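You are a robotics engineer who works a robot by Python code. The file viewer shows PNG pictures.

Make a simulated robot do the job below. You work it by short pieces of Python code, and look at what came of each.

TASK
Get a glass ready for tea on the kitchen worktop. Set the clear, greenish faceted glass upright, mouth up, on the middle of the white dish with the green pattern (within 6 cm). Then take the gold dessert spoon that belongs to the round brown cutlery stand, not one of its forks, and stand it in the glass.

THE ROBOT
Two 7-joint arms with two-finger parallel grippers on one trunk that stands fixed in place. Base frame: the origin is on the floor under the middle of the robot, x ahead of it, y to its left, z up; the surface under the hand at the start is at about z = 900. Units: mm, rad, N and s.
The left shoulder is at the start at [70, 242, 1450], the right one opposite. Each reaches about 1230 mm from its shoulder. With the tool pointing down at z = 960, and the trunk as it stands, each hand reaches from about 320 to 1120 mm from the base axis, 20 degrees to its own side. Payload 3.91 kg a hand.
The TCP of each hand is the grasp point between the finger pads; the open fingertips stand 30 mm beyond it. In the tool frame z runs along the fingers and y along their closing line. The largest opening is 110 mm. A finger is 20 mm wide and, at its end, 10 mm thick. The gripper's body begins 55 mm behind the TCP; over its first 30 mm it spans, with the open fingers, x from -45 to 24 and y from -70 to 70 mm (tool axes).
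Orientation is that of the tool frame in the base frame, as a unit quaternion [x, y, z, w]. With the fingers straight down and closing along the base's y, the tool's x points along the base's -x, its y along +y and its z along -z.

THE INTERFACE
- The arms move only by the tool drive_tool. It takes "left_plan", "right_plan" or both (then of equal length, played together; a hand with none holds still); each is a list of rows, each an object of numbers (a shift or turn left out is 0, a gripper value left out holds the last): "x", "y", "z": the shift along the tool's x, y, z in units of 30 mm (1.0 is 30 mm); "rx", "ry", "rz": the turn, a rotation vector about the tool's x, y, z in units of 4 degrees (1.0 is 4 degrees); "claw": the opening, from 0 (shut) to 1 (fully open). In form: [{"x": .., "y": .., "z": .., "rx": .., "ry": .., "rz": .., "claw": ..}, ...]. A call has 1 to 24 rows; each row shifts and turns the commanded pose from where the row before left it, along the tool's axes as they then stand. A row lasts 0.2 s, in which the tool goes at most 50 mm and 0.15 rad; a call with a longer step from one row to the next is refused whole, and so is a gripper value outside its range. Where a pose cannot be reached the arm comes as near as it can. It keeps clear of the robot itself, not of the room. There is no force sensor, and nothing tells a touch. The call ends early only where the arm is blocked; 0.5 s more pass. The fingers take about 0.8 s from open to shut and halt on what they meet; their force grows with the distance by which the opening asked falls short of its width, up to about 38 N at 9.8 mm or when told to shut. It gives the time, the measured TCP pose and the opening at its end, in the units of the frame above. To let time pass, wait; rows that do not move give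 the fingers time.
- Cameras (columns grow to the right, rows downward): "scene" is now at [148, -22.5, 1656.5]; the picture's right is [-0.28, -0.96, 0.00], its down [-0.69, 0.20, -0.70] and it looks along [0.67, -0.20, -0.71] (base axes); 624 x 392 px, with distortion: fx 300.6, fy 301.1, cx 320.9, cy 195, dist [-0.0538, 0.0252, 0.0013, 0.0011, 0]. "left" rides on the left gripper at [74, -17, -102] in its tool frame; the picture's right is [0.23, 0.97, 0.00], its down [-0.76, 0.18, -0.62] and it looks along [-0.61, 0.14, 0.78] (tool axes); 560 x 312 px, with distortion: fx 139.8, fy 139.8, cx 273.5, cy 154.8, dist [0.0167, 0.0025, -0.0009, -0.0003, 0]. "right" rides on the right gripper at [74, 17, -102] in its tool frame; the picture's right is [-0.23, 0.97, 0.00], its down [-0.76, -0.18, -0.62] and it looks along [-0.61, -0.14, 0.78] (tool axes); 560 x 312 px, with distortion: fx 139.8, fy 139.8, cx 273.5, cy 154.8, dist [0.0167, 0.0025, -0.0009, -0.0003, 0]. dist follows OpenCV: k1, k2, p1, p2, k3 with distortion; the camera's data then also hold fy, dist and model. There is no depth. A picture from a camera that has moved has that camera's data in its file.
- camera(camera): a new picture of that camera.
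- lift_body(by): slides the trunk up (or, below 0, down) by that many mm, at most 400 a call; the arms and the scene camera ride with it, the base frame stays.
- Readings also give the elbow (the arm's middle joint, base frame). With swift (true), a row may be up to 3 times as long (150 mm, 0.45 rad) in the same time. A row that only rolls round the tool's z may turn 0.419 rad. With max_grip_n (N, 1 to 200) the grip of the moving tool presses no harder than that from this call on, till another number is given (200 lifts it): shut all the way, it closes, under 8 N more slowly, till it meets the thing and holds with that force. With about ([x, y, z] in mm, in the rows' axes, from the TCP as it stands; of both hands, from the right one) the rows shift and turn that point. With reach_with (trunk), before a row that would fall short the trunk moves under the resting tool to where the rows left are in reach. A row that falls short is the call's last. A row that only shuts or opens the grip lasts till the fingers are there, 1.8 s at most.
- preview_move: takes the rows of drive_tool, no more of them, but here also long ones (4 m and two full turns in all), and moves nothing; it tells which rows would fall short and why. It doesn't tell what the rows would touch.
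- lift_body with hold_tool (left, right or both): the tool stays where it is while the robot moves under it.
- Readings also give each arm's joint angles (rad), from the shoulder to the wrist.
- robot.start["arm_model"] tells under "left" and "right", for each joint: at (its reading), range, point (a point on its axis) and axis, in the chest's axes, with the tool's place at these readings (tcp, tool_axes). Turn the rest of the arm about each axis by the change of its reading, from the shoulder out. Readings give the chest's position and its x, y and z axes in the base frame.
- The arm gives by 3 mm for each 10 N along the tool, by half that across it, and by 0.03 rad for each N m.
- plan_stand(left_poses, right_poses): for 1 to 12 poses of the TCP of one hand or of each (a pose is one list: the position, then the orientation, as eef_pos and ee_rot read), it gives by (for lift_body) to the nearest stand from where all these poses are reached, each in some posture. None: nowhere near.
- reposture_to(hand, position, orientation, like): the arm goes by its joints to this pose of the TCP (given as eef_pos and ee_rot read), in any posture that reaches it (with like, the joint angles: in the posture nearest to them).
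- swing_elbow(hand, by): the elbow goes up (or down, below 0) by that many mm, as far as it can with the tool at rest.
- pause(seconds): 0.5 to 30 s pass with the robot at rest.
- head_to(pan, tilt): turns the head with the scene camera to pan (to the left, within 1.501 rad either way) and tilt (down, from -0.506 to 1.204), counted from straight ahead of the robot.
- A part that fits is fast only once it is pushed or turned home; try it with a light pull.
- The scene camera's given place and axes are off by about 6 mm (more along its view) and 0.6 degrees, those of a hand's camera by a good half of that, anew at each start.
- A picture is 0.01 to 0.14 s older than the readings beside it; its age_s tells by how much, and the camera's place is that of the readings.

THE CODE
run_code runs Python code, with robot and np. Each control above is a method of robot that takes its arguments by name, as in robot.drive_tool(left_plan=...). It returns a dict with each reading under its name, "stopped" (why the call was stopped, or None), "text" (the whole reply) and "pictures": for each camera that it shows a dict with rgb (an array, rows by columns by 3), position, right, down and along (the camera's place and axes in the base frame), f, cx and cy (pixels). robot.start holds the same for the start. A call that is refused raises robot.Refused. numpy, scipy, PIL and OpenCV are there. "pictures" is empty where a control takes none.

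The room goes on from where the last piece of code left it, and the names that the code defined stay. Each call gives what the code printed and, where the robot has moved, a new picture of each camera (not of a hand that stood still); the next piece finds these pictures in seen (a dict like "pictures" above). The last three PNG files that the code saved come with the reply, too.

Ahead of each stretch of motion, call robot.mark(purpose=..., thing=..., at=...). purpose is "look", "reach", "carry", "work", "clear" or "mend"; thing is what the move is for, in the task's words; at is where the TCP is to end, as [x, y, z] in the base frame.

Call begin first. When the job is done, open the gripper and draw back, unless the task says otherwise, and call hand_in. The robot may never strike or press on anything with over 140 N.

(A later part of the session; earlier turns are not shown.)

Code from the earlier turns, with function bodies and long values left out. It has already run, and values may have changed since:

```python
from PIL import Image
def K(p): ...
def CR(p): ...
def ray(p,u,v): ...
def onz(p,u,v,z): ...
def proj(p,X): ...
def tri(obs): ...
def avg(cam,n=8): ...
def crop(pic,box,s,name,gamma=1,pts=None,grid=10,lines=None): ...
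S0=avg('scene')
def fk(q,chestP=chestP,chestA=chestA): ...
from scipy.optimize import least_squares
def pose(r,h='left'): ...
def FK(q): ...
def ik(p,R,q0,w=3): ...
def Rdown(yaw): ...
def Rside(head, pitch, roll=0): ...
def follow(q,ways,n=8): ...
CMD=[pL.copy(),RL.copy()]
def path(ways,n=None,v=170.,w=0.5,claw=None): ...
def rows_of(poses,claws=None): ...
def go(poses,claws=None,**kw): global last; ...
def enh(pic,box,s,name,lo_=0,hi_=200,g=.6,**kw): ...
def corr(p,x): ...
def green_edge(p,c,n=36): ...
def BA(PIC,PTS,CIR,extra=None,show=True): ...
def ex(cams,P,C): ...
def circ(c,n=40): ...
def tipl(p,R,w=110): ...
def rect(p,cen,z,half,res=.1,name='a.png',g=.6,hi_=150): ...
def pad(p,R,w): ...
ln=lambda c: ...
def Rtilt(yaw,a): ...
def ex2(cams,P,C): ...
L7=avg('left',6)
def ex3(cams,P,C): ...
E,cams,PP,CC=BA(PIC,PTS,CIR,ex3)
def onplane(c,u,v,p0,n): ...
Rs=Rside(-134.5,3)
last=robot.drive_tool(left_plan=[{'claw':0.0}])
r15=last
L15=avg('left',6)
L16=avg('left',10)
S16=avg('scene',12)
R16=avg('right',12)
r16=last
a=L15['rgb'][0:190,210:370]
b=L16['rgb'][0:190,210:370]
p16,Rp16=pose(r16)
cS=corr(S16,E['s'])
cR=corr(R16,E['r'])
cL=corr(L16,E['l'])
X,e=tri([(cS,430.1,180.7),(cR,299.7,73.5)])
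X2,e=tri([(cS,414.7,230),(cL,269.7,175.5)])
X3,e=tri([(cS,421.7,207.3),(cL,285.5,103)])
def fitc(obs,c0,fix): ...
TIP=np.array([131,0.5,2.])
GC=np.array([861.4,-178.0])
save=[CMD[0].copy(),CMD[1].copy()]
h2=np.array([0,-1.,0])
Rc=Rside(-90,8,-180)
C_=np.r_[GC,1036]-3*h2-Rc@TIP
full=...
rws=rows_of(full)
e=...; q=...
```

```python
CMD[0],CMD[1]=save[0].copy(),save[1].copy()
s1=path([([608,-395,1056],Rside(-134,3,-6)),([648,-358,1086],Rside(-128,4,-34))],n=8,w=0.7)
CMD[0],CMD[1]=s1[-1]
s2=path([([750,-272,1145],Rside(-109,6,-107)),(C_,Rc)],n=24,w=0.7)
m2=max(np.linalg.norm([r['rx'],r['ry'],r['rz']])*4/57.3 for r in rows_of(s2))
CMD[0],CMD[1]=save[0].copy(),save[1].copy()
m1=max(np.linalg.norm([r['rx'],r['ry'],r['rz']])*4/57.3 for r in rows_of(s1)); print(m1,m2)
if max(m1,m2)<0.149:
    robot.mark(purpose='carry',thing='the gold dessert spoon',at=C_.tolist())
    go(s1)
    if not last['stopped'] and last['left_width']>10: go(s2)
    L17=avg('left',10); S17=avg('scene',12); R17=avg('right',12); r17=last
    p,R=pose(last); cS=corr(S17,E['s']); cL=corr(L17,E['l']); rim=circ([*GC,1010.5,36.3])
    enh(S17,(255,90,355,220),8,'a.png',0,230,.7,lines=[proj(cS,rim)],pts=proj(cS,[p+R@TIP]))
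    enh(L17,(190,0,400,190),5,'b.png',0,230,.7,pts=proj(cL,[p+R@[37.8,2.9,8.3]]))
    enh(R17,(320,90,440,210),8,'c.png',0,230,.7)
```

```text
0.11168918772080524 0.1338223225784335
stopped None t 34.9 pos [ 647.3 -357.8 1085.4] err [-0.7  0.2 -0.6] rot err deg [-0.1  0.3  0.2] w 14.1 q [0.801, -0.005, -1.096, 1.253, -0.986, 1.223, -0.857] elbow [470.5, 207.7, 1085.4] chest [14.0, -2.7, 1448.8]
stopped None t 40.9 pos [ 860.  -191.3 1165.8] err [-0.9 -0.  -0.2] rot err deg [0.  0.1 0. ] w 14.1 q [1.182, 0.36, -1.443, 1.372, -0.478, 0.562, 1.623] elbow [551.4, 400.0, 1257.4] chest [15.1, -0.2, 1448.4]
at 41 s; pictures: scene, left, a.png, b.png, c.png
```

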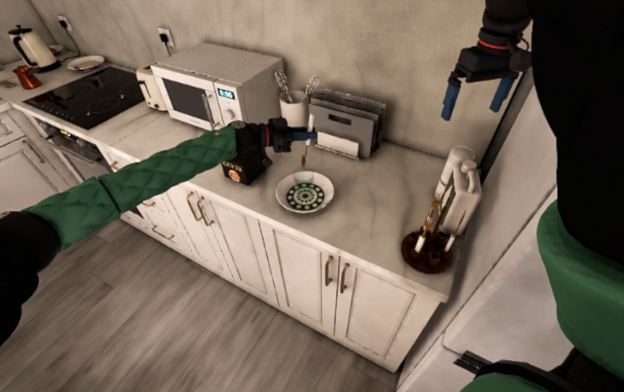

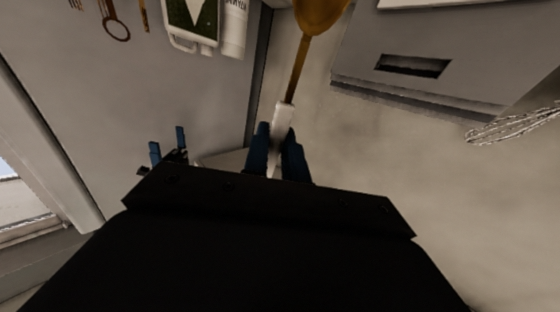

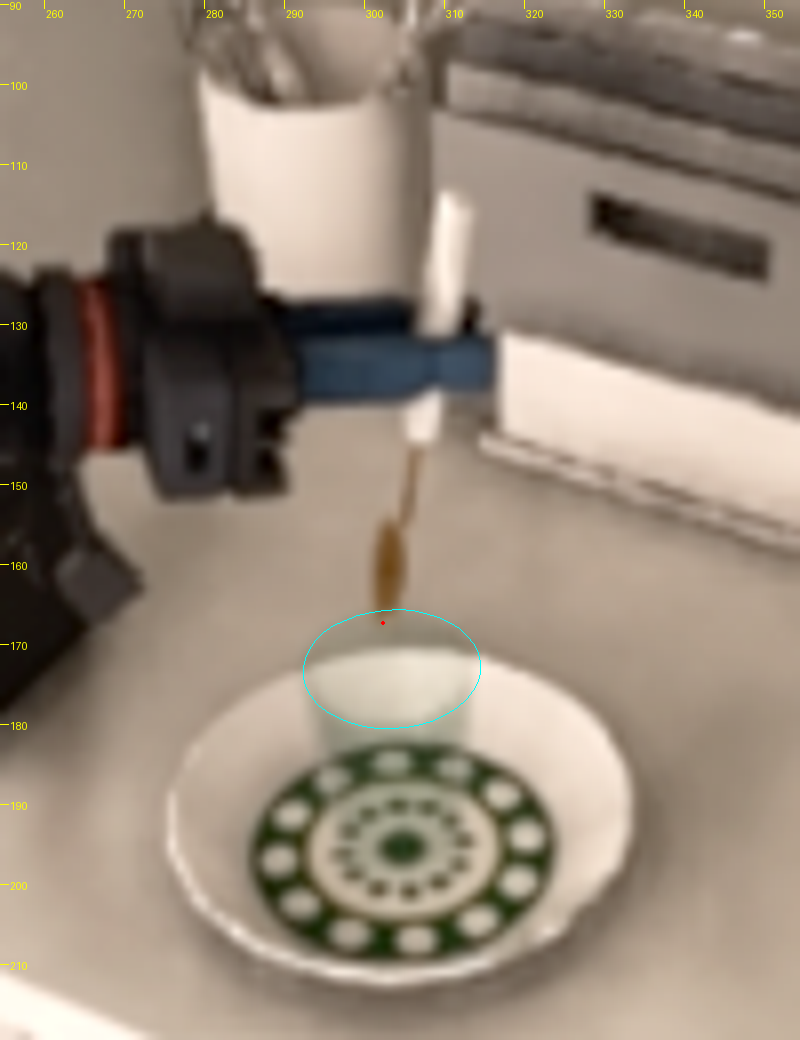

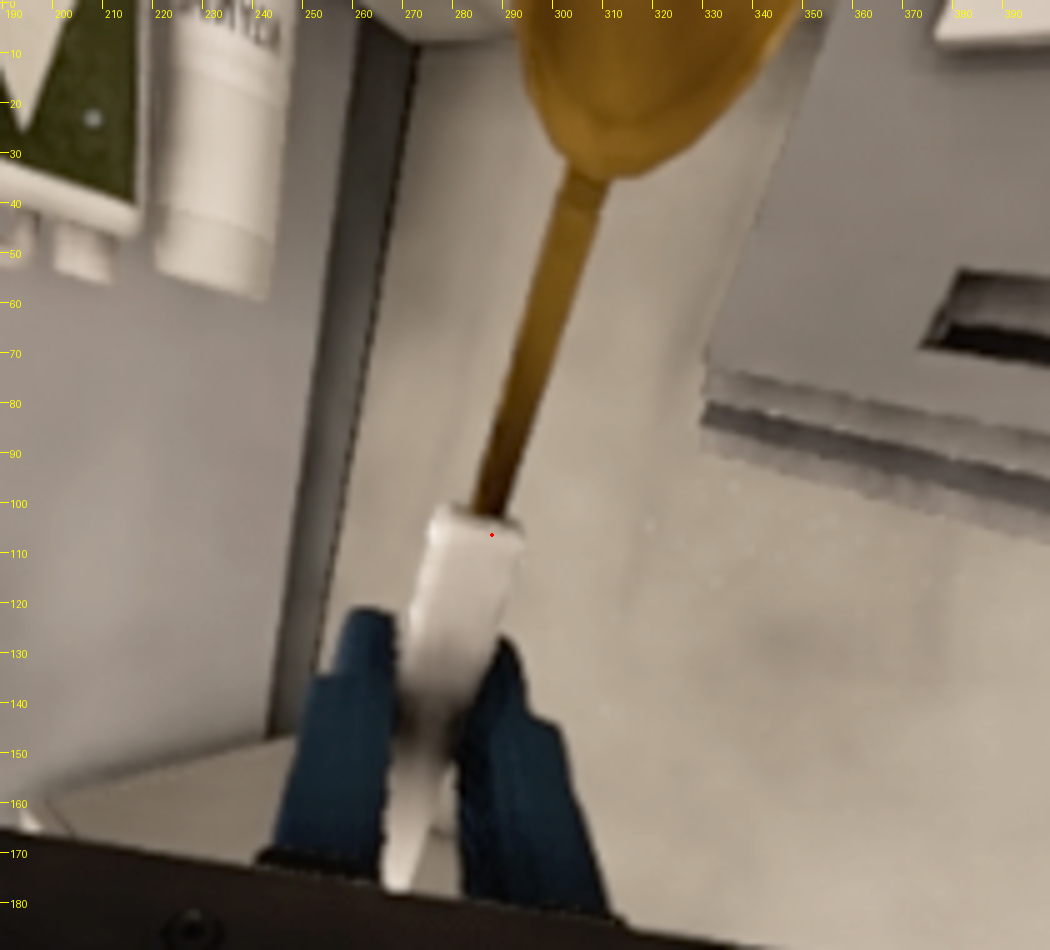

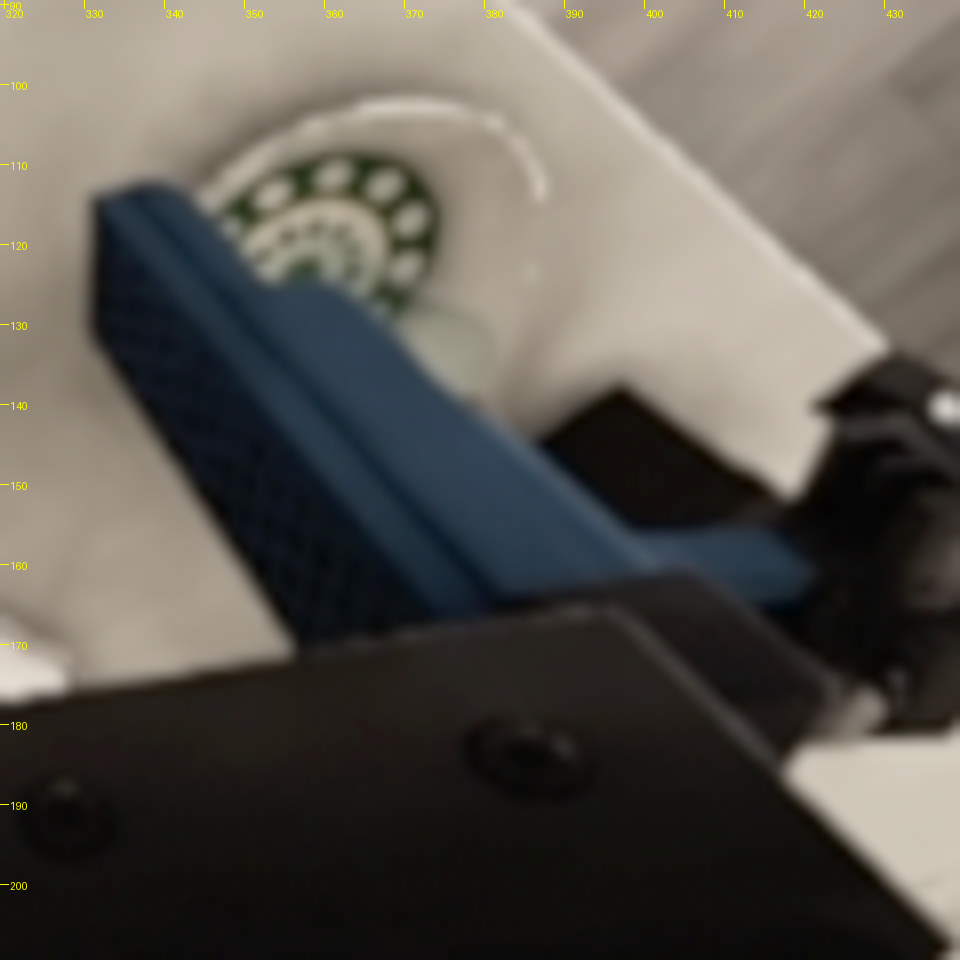

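```python
CMD[0]=pose(last)[0]
def tippose(t,pitch): R=Rside(-90,pitch,-180); return (np.array(t)-R@TIP,R)
end=tippose([861.4,-165.5,917],14)
ps=path([tippose([861.4,-172,985],10),tippose([861.4,-166,924],14)],n=9)+[tippose([861.4,-165.7,920],14),end]
for p,R in ps: print(p,p+R@TIP,p+R@[104,-19,-110])
robot.mark(purpose='carry',thing='the gold dessert spoon',at=end[0].tolist())
go(ps)
L18=avg('left',10); S18=avg('scene',12); r18=last
p,R=pose(last); cS=corr(S18,E['s']); cL=corr(L18,E['l']); print('tip',p+R@TIP)
enh(S18,(255,120,355,220),9,'a.png',0,230,.7,pts=proj(cS,[p+R@TIP]))
enh(L18,(180,0,420,190),4,'b.png',0,230,.7,lines=[proj(cL,rim)])
enh(L18,(180,0,420,190),4,'c.png',0,230,.7)
```

```text
[ 860.2 -191.4 1159.9] [ 860.7 -174.7 1030. ] [ 841.2  -67.7 1072.7]
[ 860.5 -191.8 1145.8] [ 861.  -173.9 1016. ] [ 841.5  -67.3 1059.6]
[ 860.8 -192.2 1130.9] [ 861.3 -173.1 1001.3] [ 841.8  -66.9 1046. ]
[ 860.9 -192.7 1116.1] [ 861.4 -172.1  986.7] [ 841.9  -66.5 1032.6]
[ 860.9 -193.3 1101.3] [ 861.4 -170.9  972.2] [ 841.9  -65.9 1019.5]
[ 860.9 -193.9 1086.4] [ 861.4 -169.4  957.7] [ 841.9  -65.2 1006.8]
[ 860.9 -194.7 1071.6] [ 861.4 -167.9  943.4] [841.9 -64.5 994.3]
[ 860.9 -195.4 1057.5] [ 861.4 -166.5  929.7] [841.9 -64.  982.3]
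[ 860.9 -195.8 1051.6] [ 861.4 -166.   924. ] [841.9 -63.9 977.3]
[ 860.9 -195.5 1047.6] [ 861.4 -165.7  920. ] [841.9 -63.6 973.3]
[ 860.9 -195.3 1044.6] [ 861.4 -165.5  917. ] [841.9 -63.4 970.3]
stopped None t 43.4 pos [ 860.7 -193.8 1045.2] err [-0.2  1.5  0.6] rot err deg [-0.2  0.1  0.2] w 14.1 q [1.108, 0.304, -1.503, 1.239, -0.518, 0.586, 1.543] elbow [540.7, 368.4, 1216.5] chest [15.1, -0.4, 1448.4]
tip [ 860.9 -164.5  917.5]
at 43 s; pictures: scene, left, a.png, b.png, c.png
```

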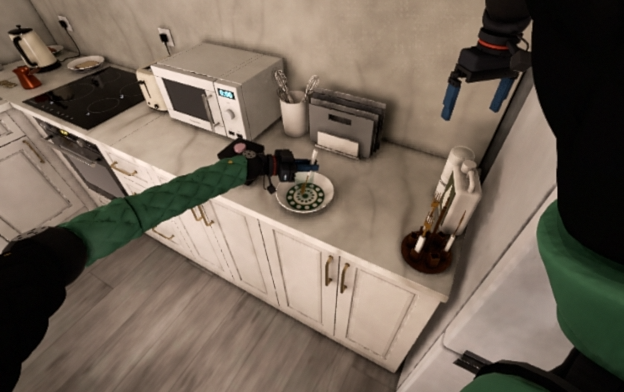

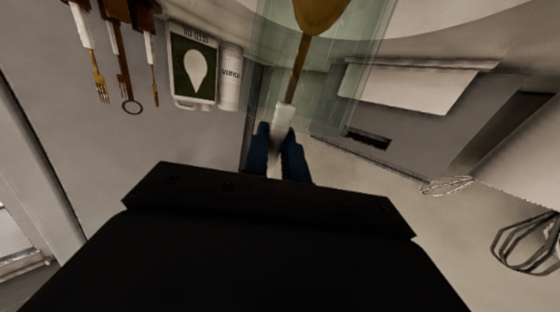

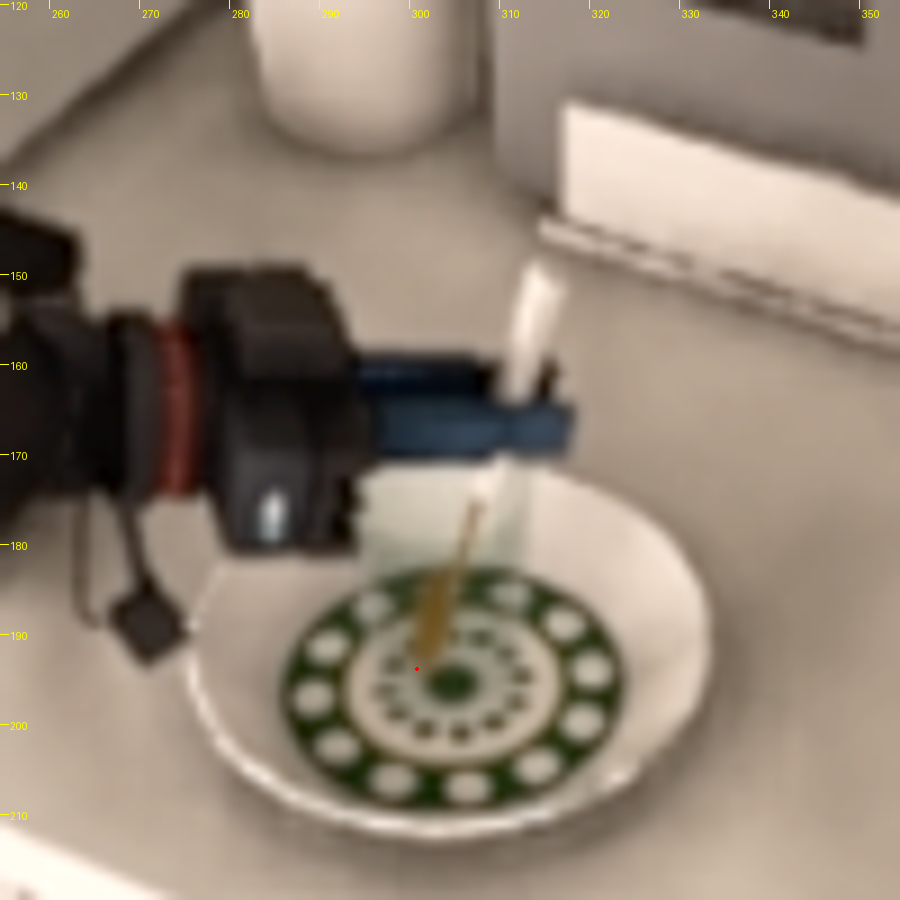

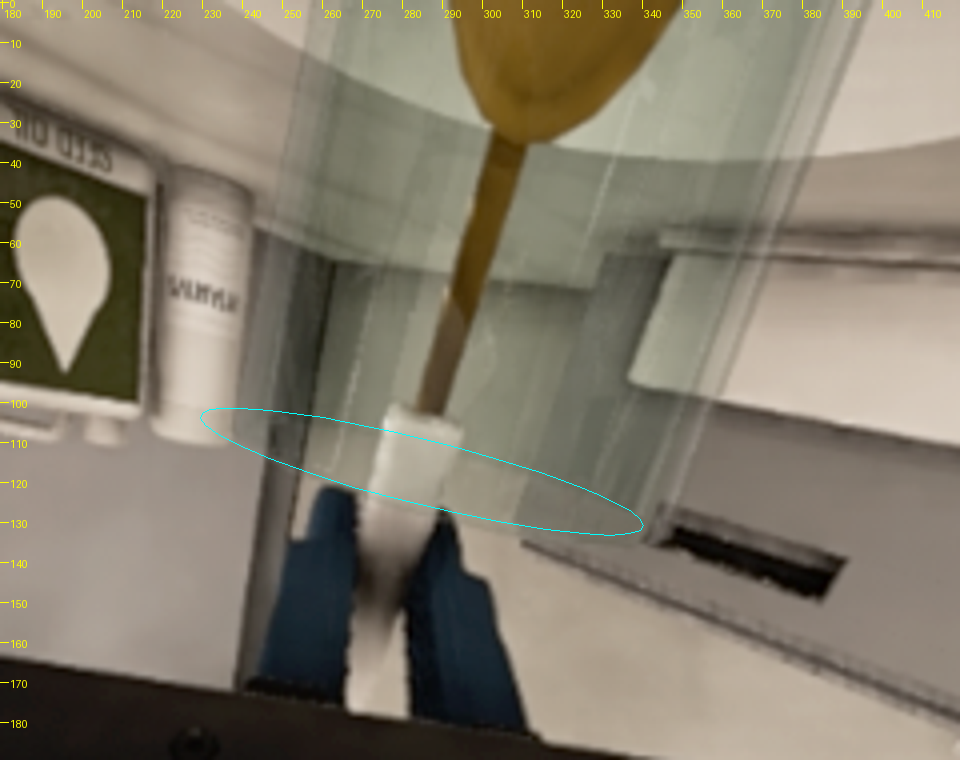

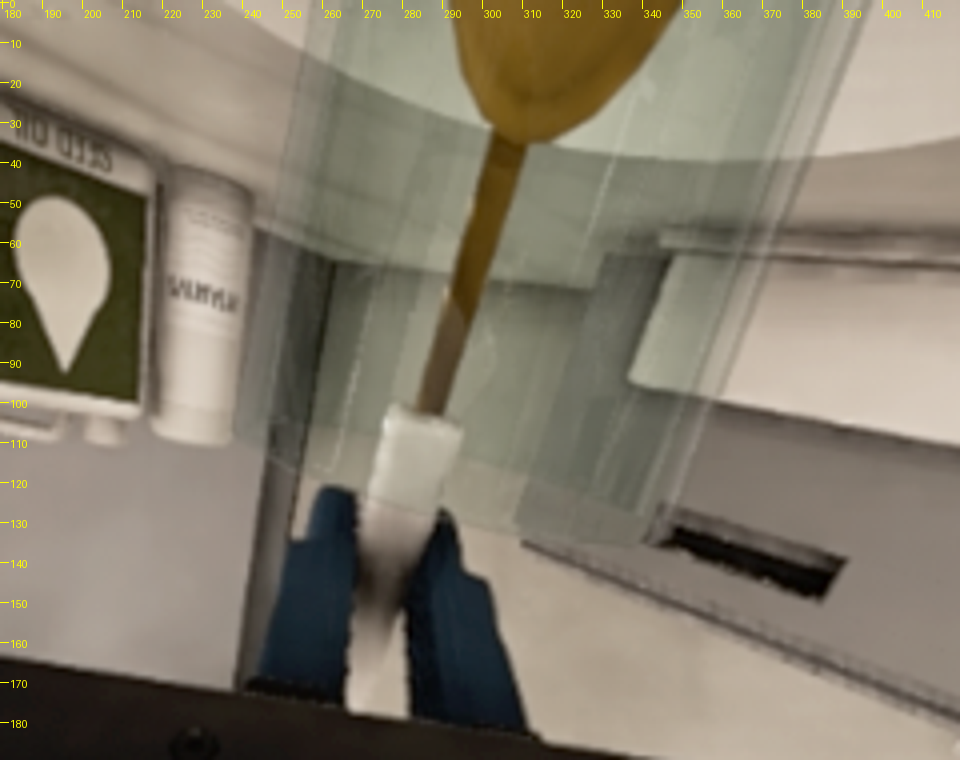

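```python
robot.mark(purpose='clear',thing='the gold dessert spoon',at=[845,-60,1125])
last=robot.drive_tool(left_plan=[{'claw':0.45}]); print(last['clock'],last['left_width'],last['left_eef_pos'])
L19=avg('left',8); S19=avg('scene',12)
enh(S19,(255,120,355,220),9,'a.png',0,230,.7)
enh(L19,(180,0,420,190),4,'b.png',0,230,.7)
```

```text
44.2 49.2 [861.2, -193.9, 1045.1]
at 44 s; pictures: scene, left, a.png, b.png
```

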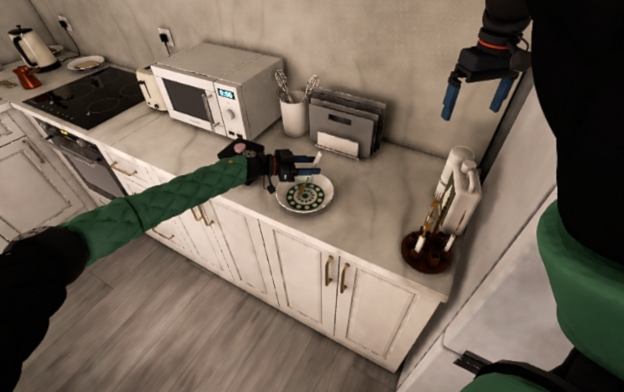

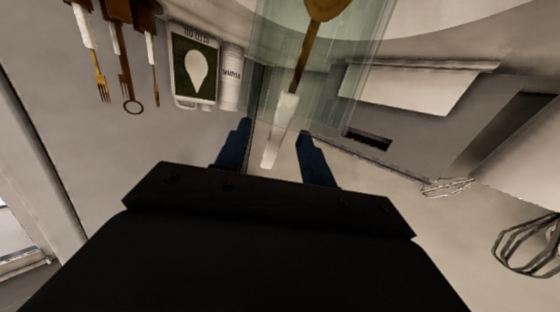

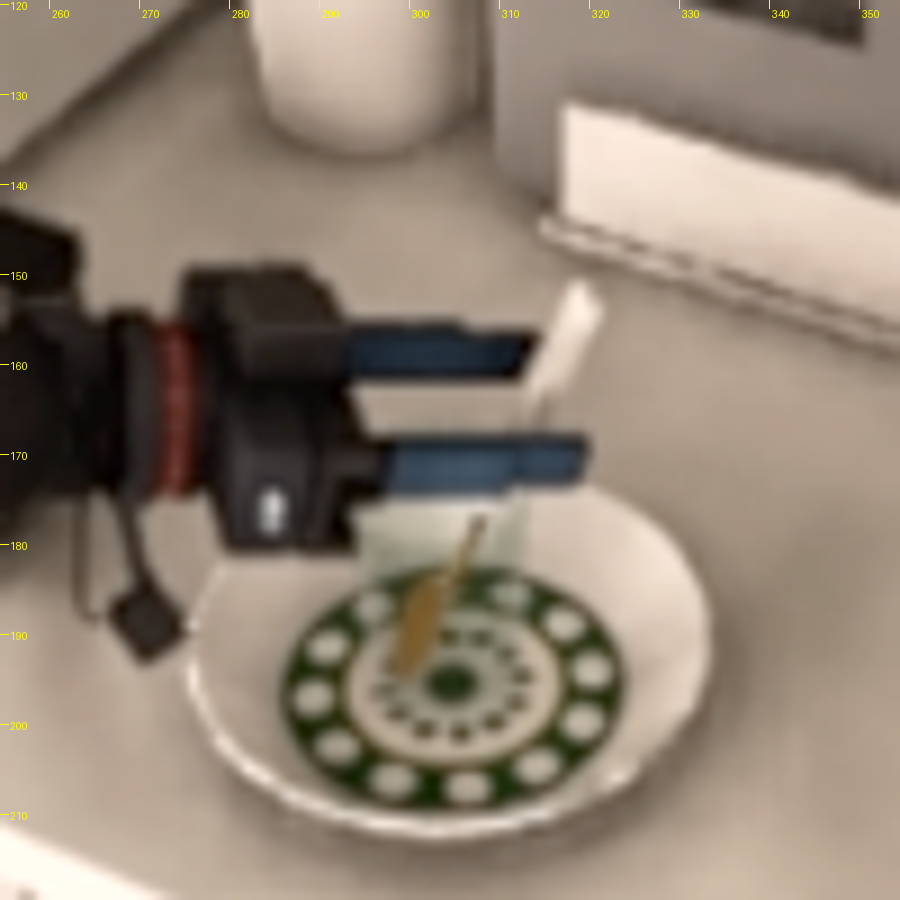

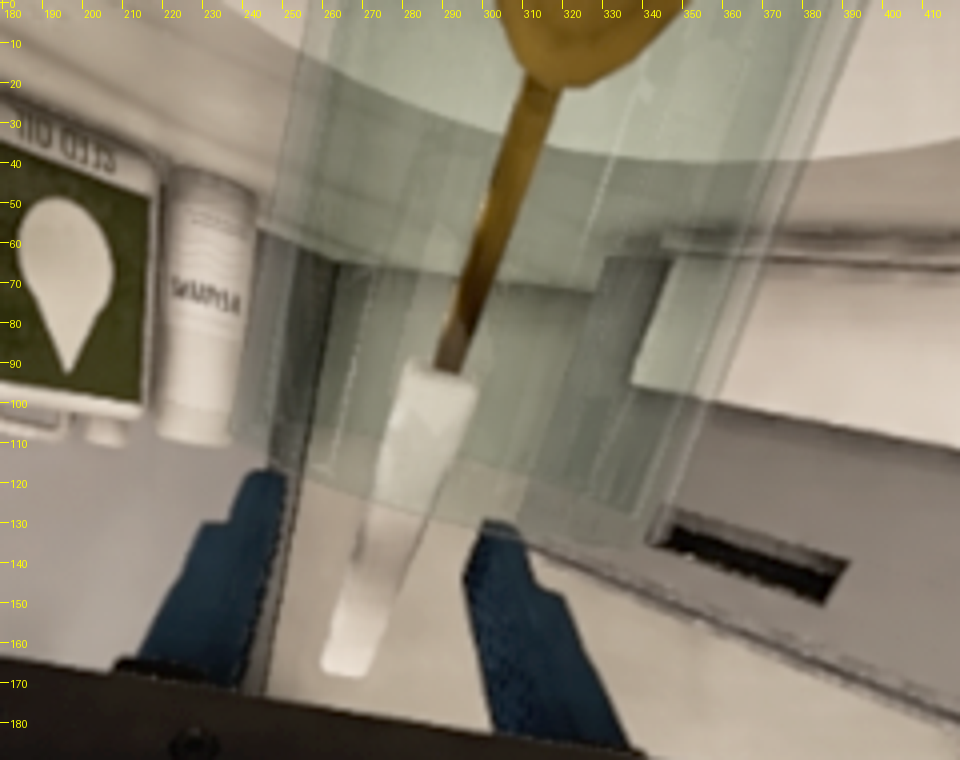

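```python
CMD[0]=pose(last)[0]; g0=CMD[0].copy(); Rf=CMD[1]
ps=path([(g0-45*Rf[:,2]+[0,0,8],Rf),([850,-55,1135],Rf)],n=8)
robot.mark(purpose='clear',thing='the gold dessert spoon',at=[850,-55,1135])
go(ps,claws=[None,None]+[1.0]*6)
robot.pause(seconds=1.0)
L20=avg('left',8); S20=avg('scene',16); R20=avg('right',8)
cS=corr(S20,E['s']); c0=corr(S0,E['s'])
enh(S20,(205,115,355,220),7,'a.png',0,230,.7,pts=proj(cS,[PP['boxfb'],PP['dishc'],[*GC,1010.5]]))
a=S0['rgb'][135:285,385:495];b=S20['rgb'][135:285,385:495]
Image.fromarray(((np.hstack([a,b])/255.)**.7*255).astype(np.uint8)).resize((1100,750),Image.BICUBIC).save('b.png')
enh(L20,(180,0,420,190),4,'c.png',0,230,.7)
```

```text
stopped None t 46.7 pos [ 849.6  -53.7 1132.4] err [-0.4  1.3 -2.6] rot err deg [-0.   0.3  0.2] w 109.2 q [1.185, 0.564, -1.487, 1.478, -0.517, 0.635, 1.637] elbow [513.6, 502.9, 1273.6] chest [14.0, 1.7, 1449.3]
at 48 s; pictures: scene, left, a.png, b.png, c.png
```

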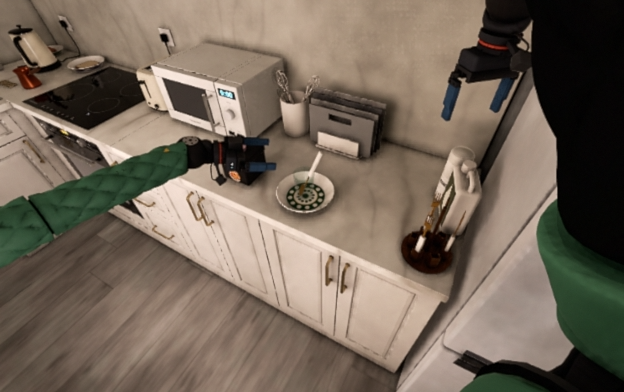

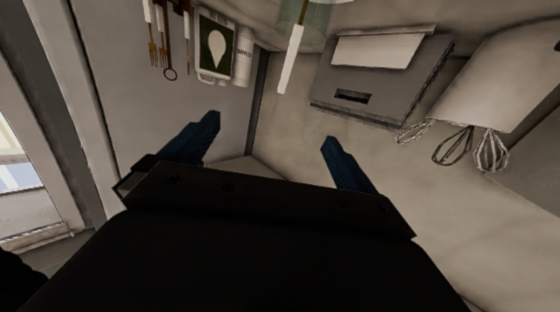

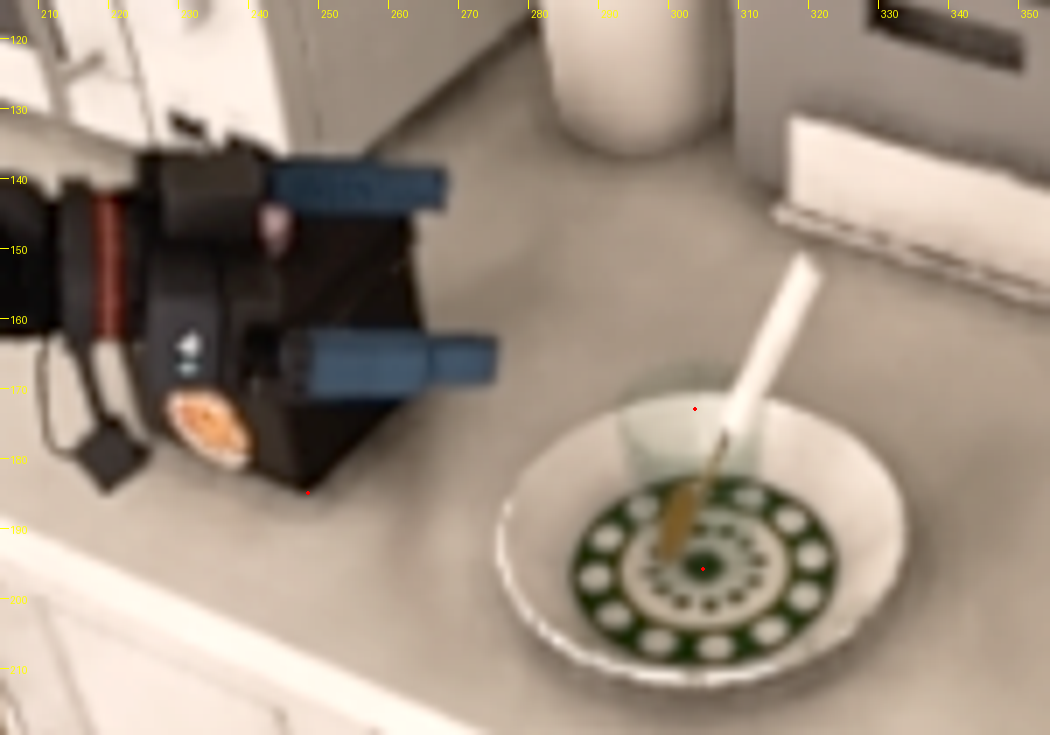

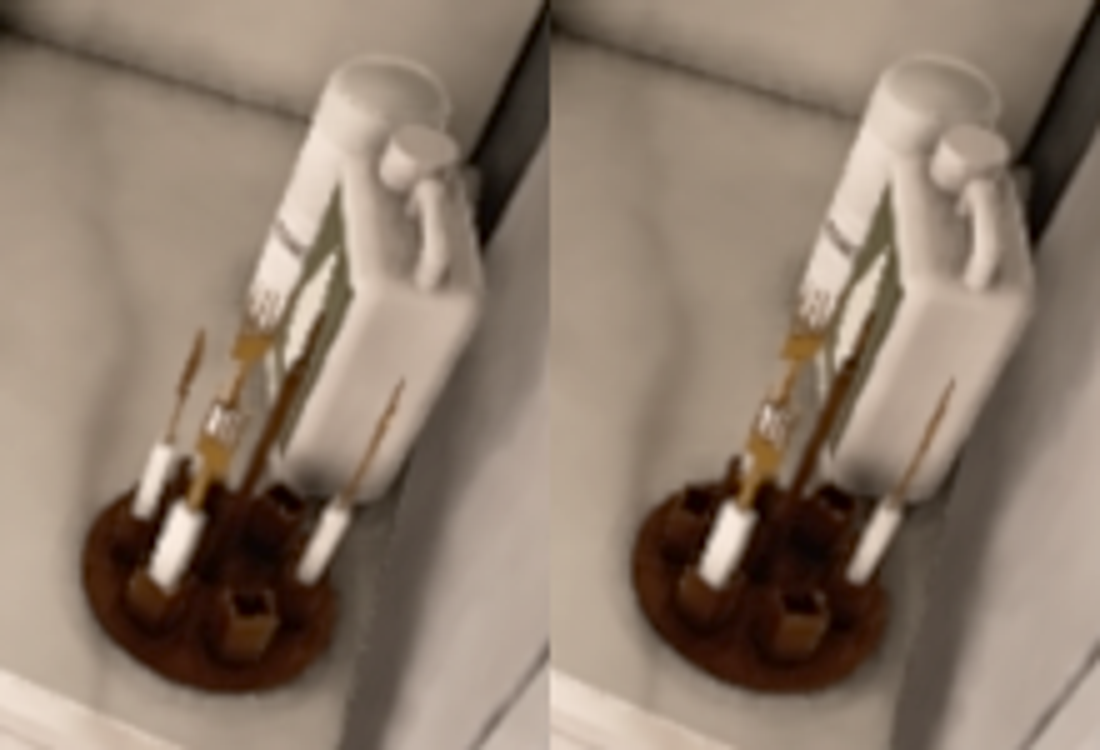

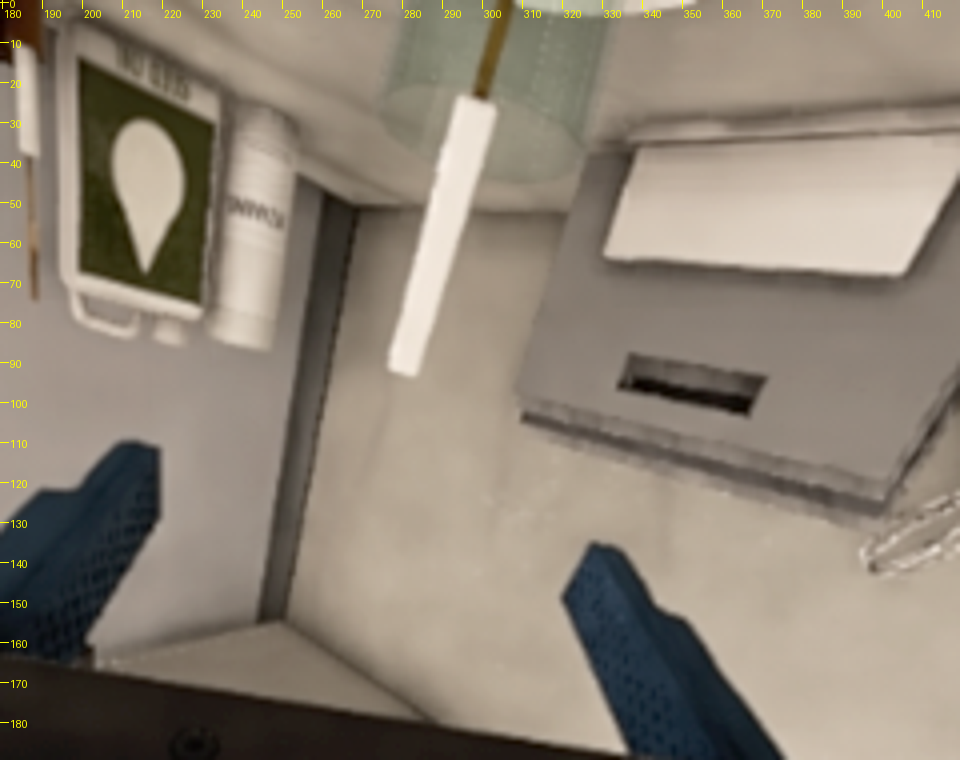

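Request:
hand_in()

```text
Handed in.
```

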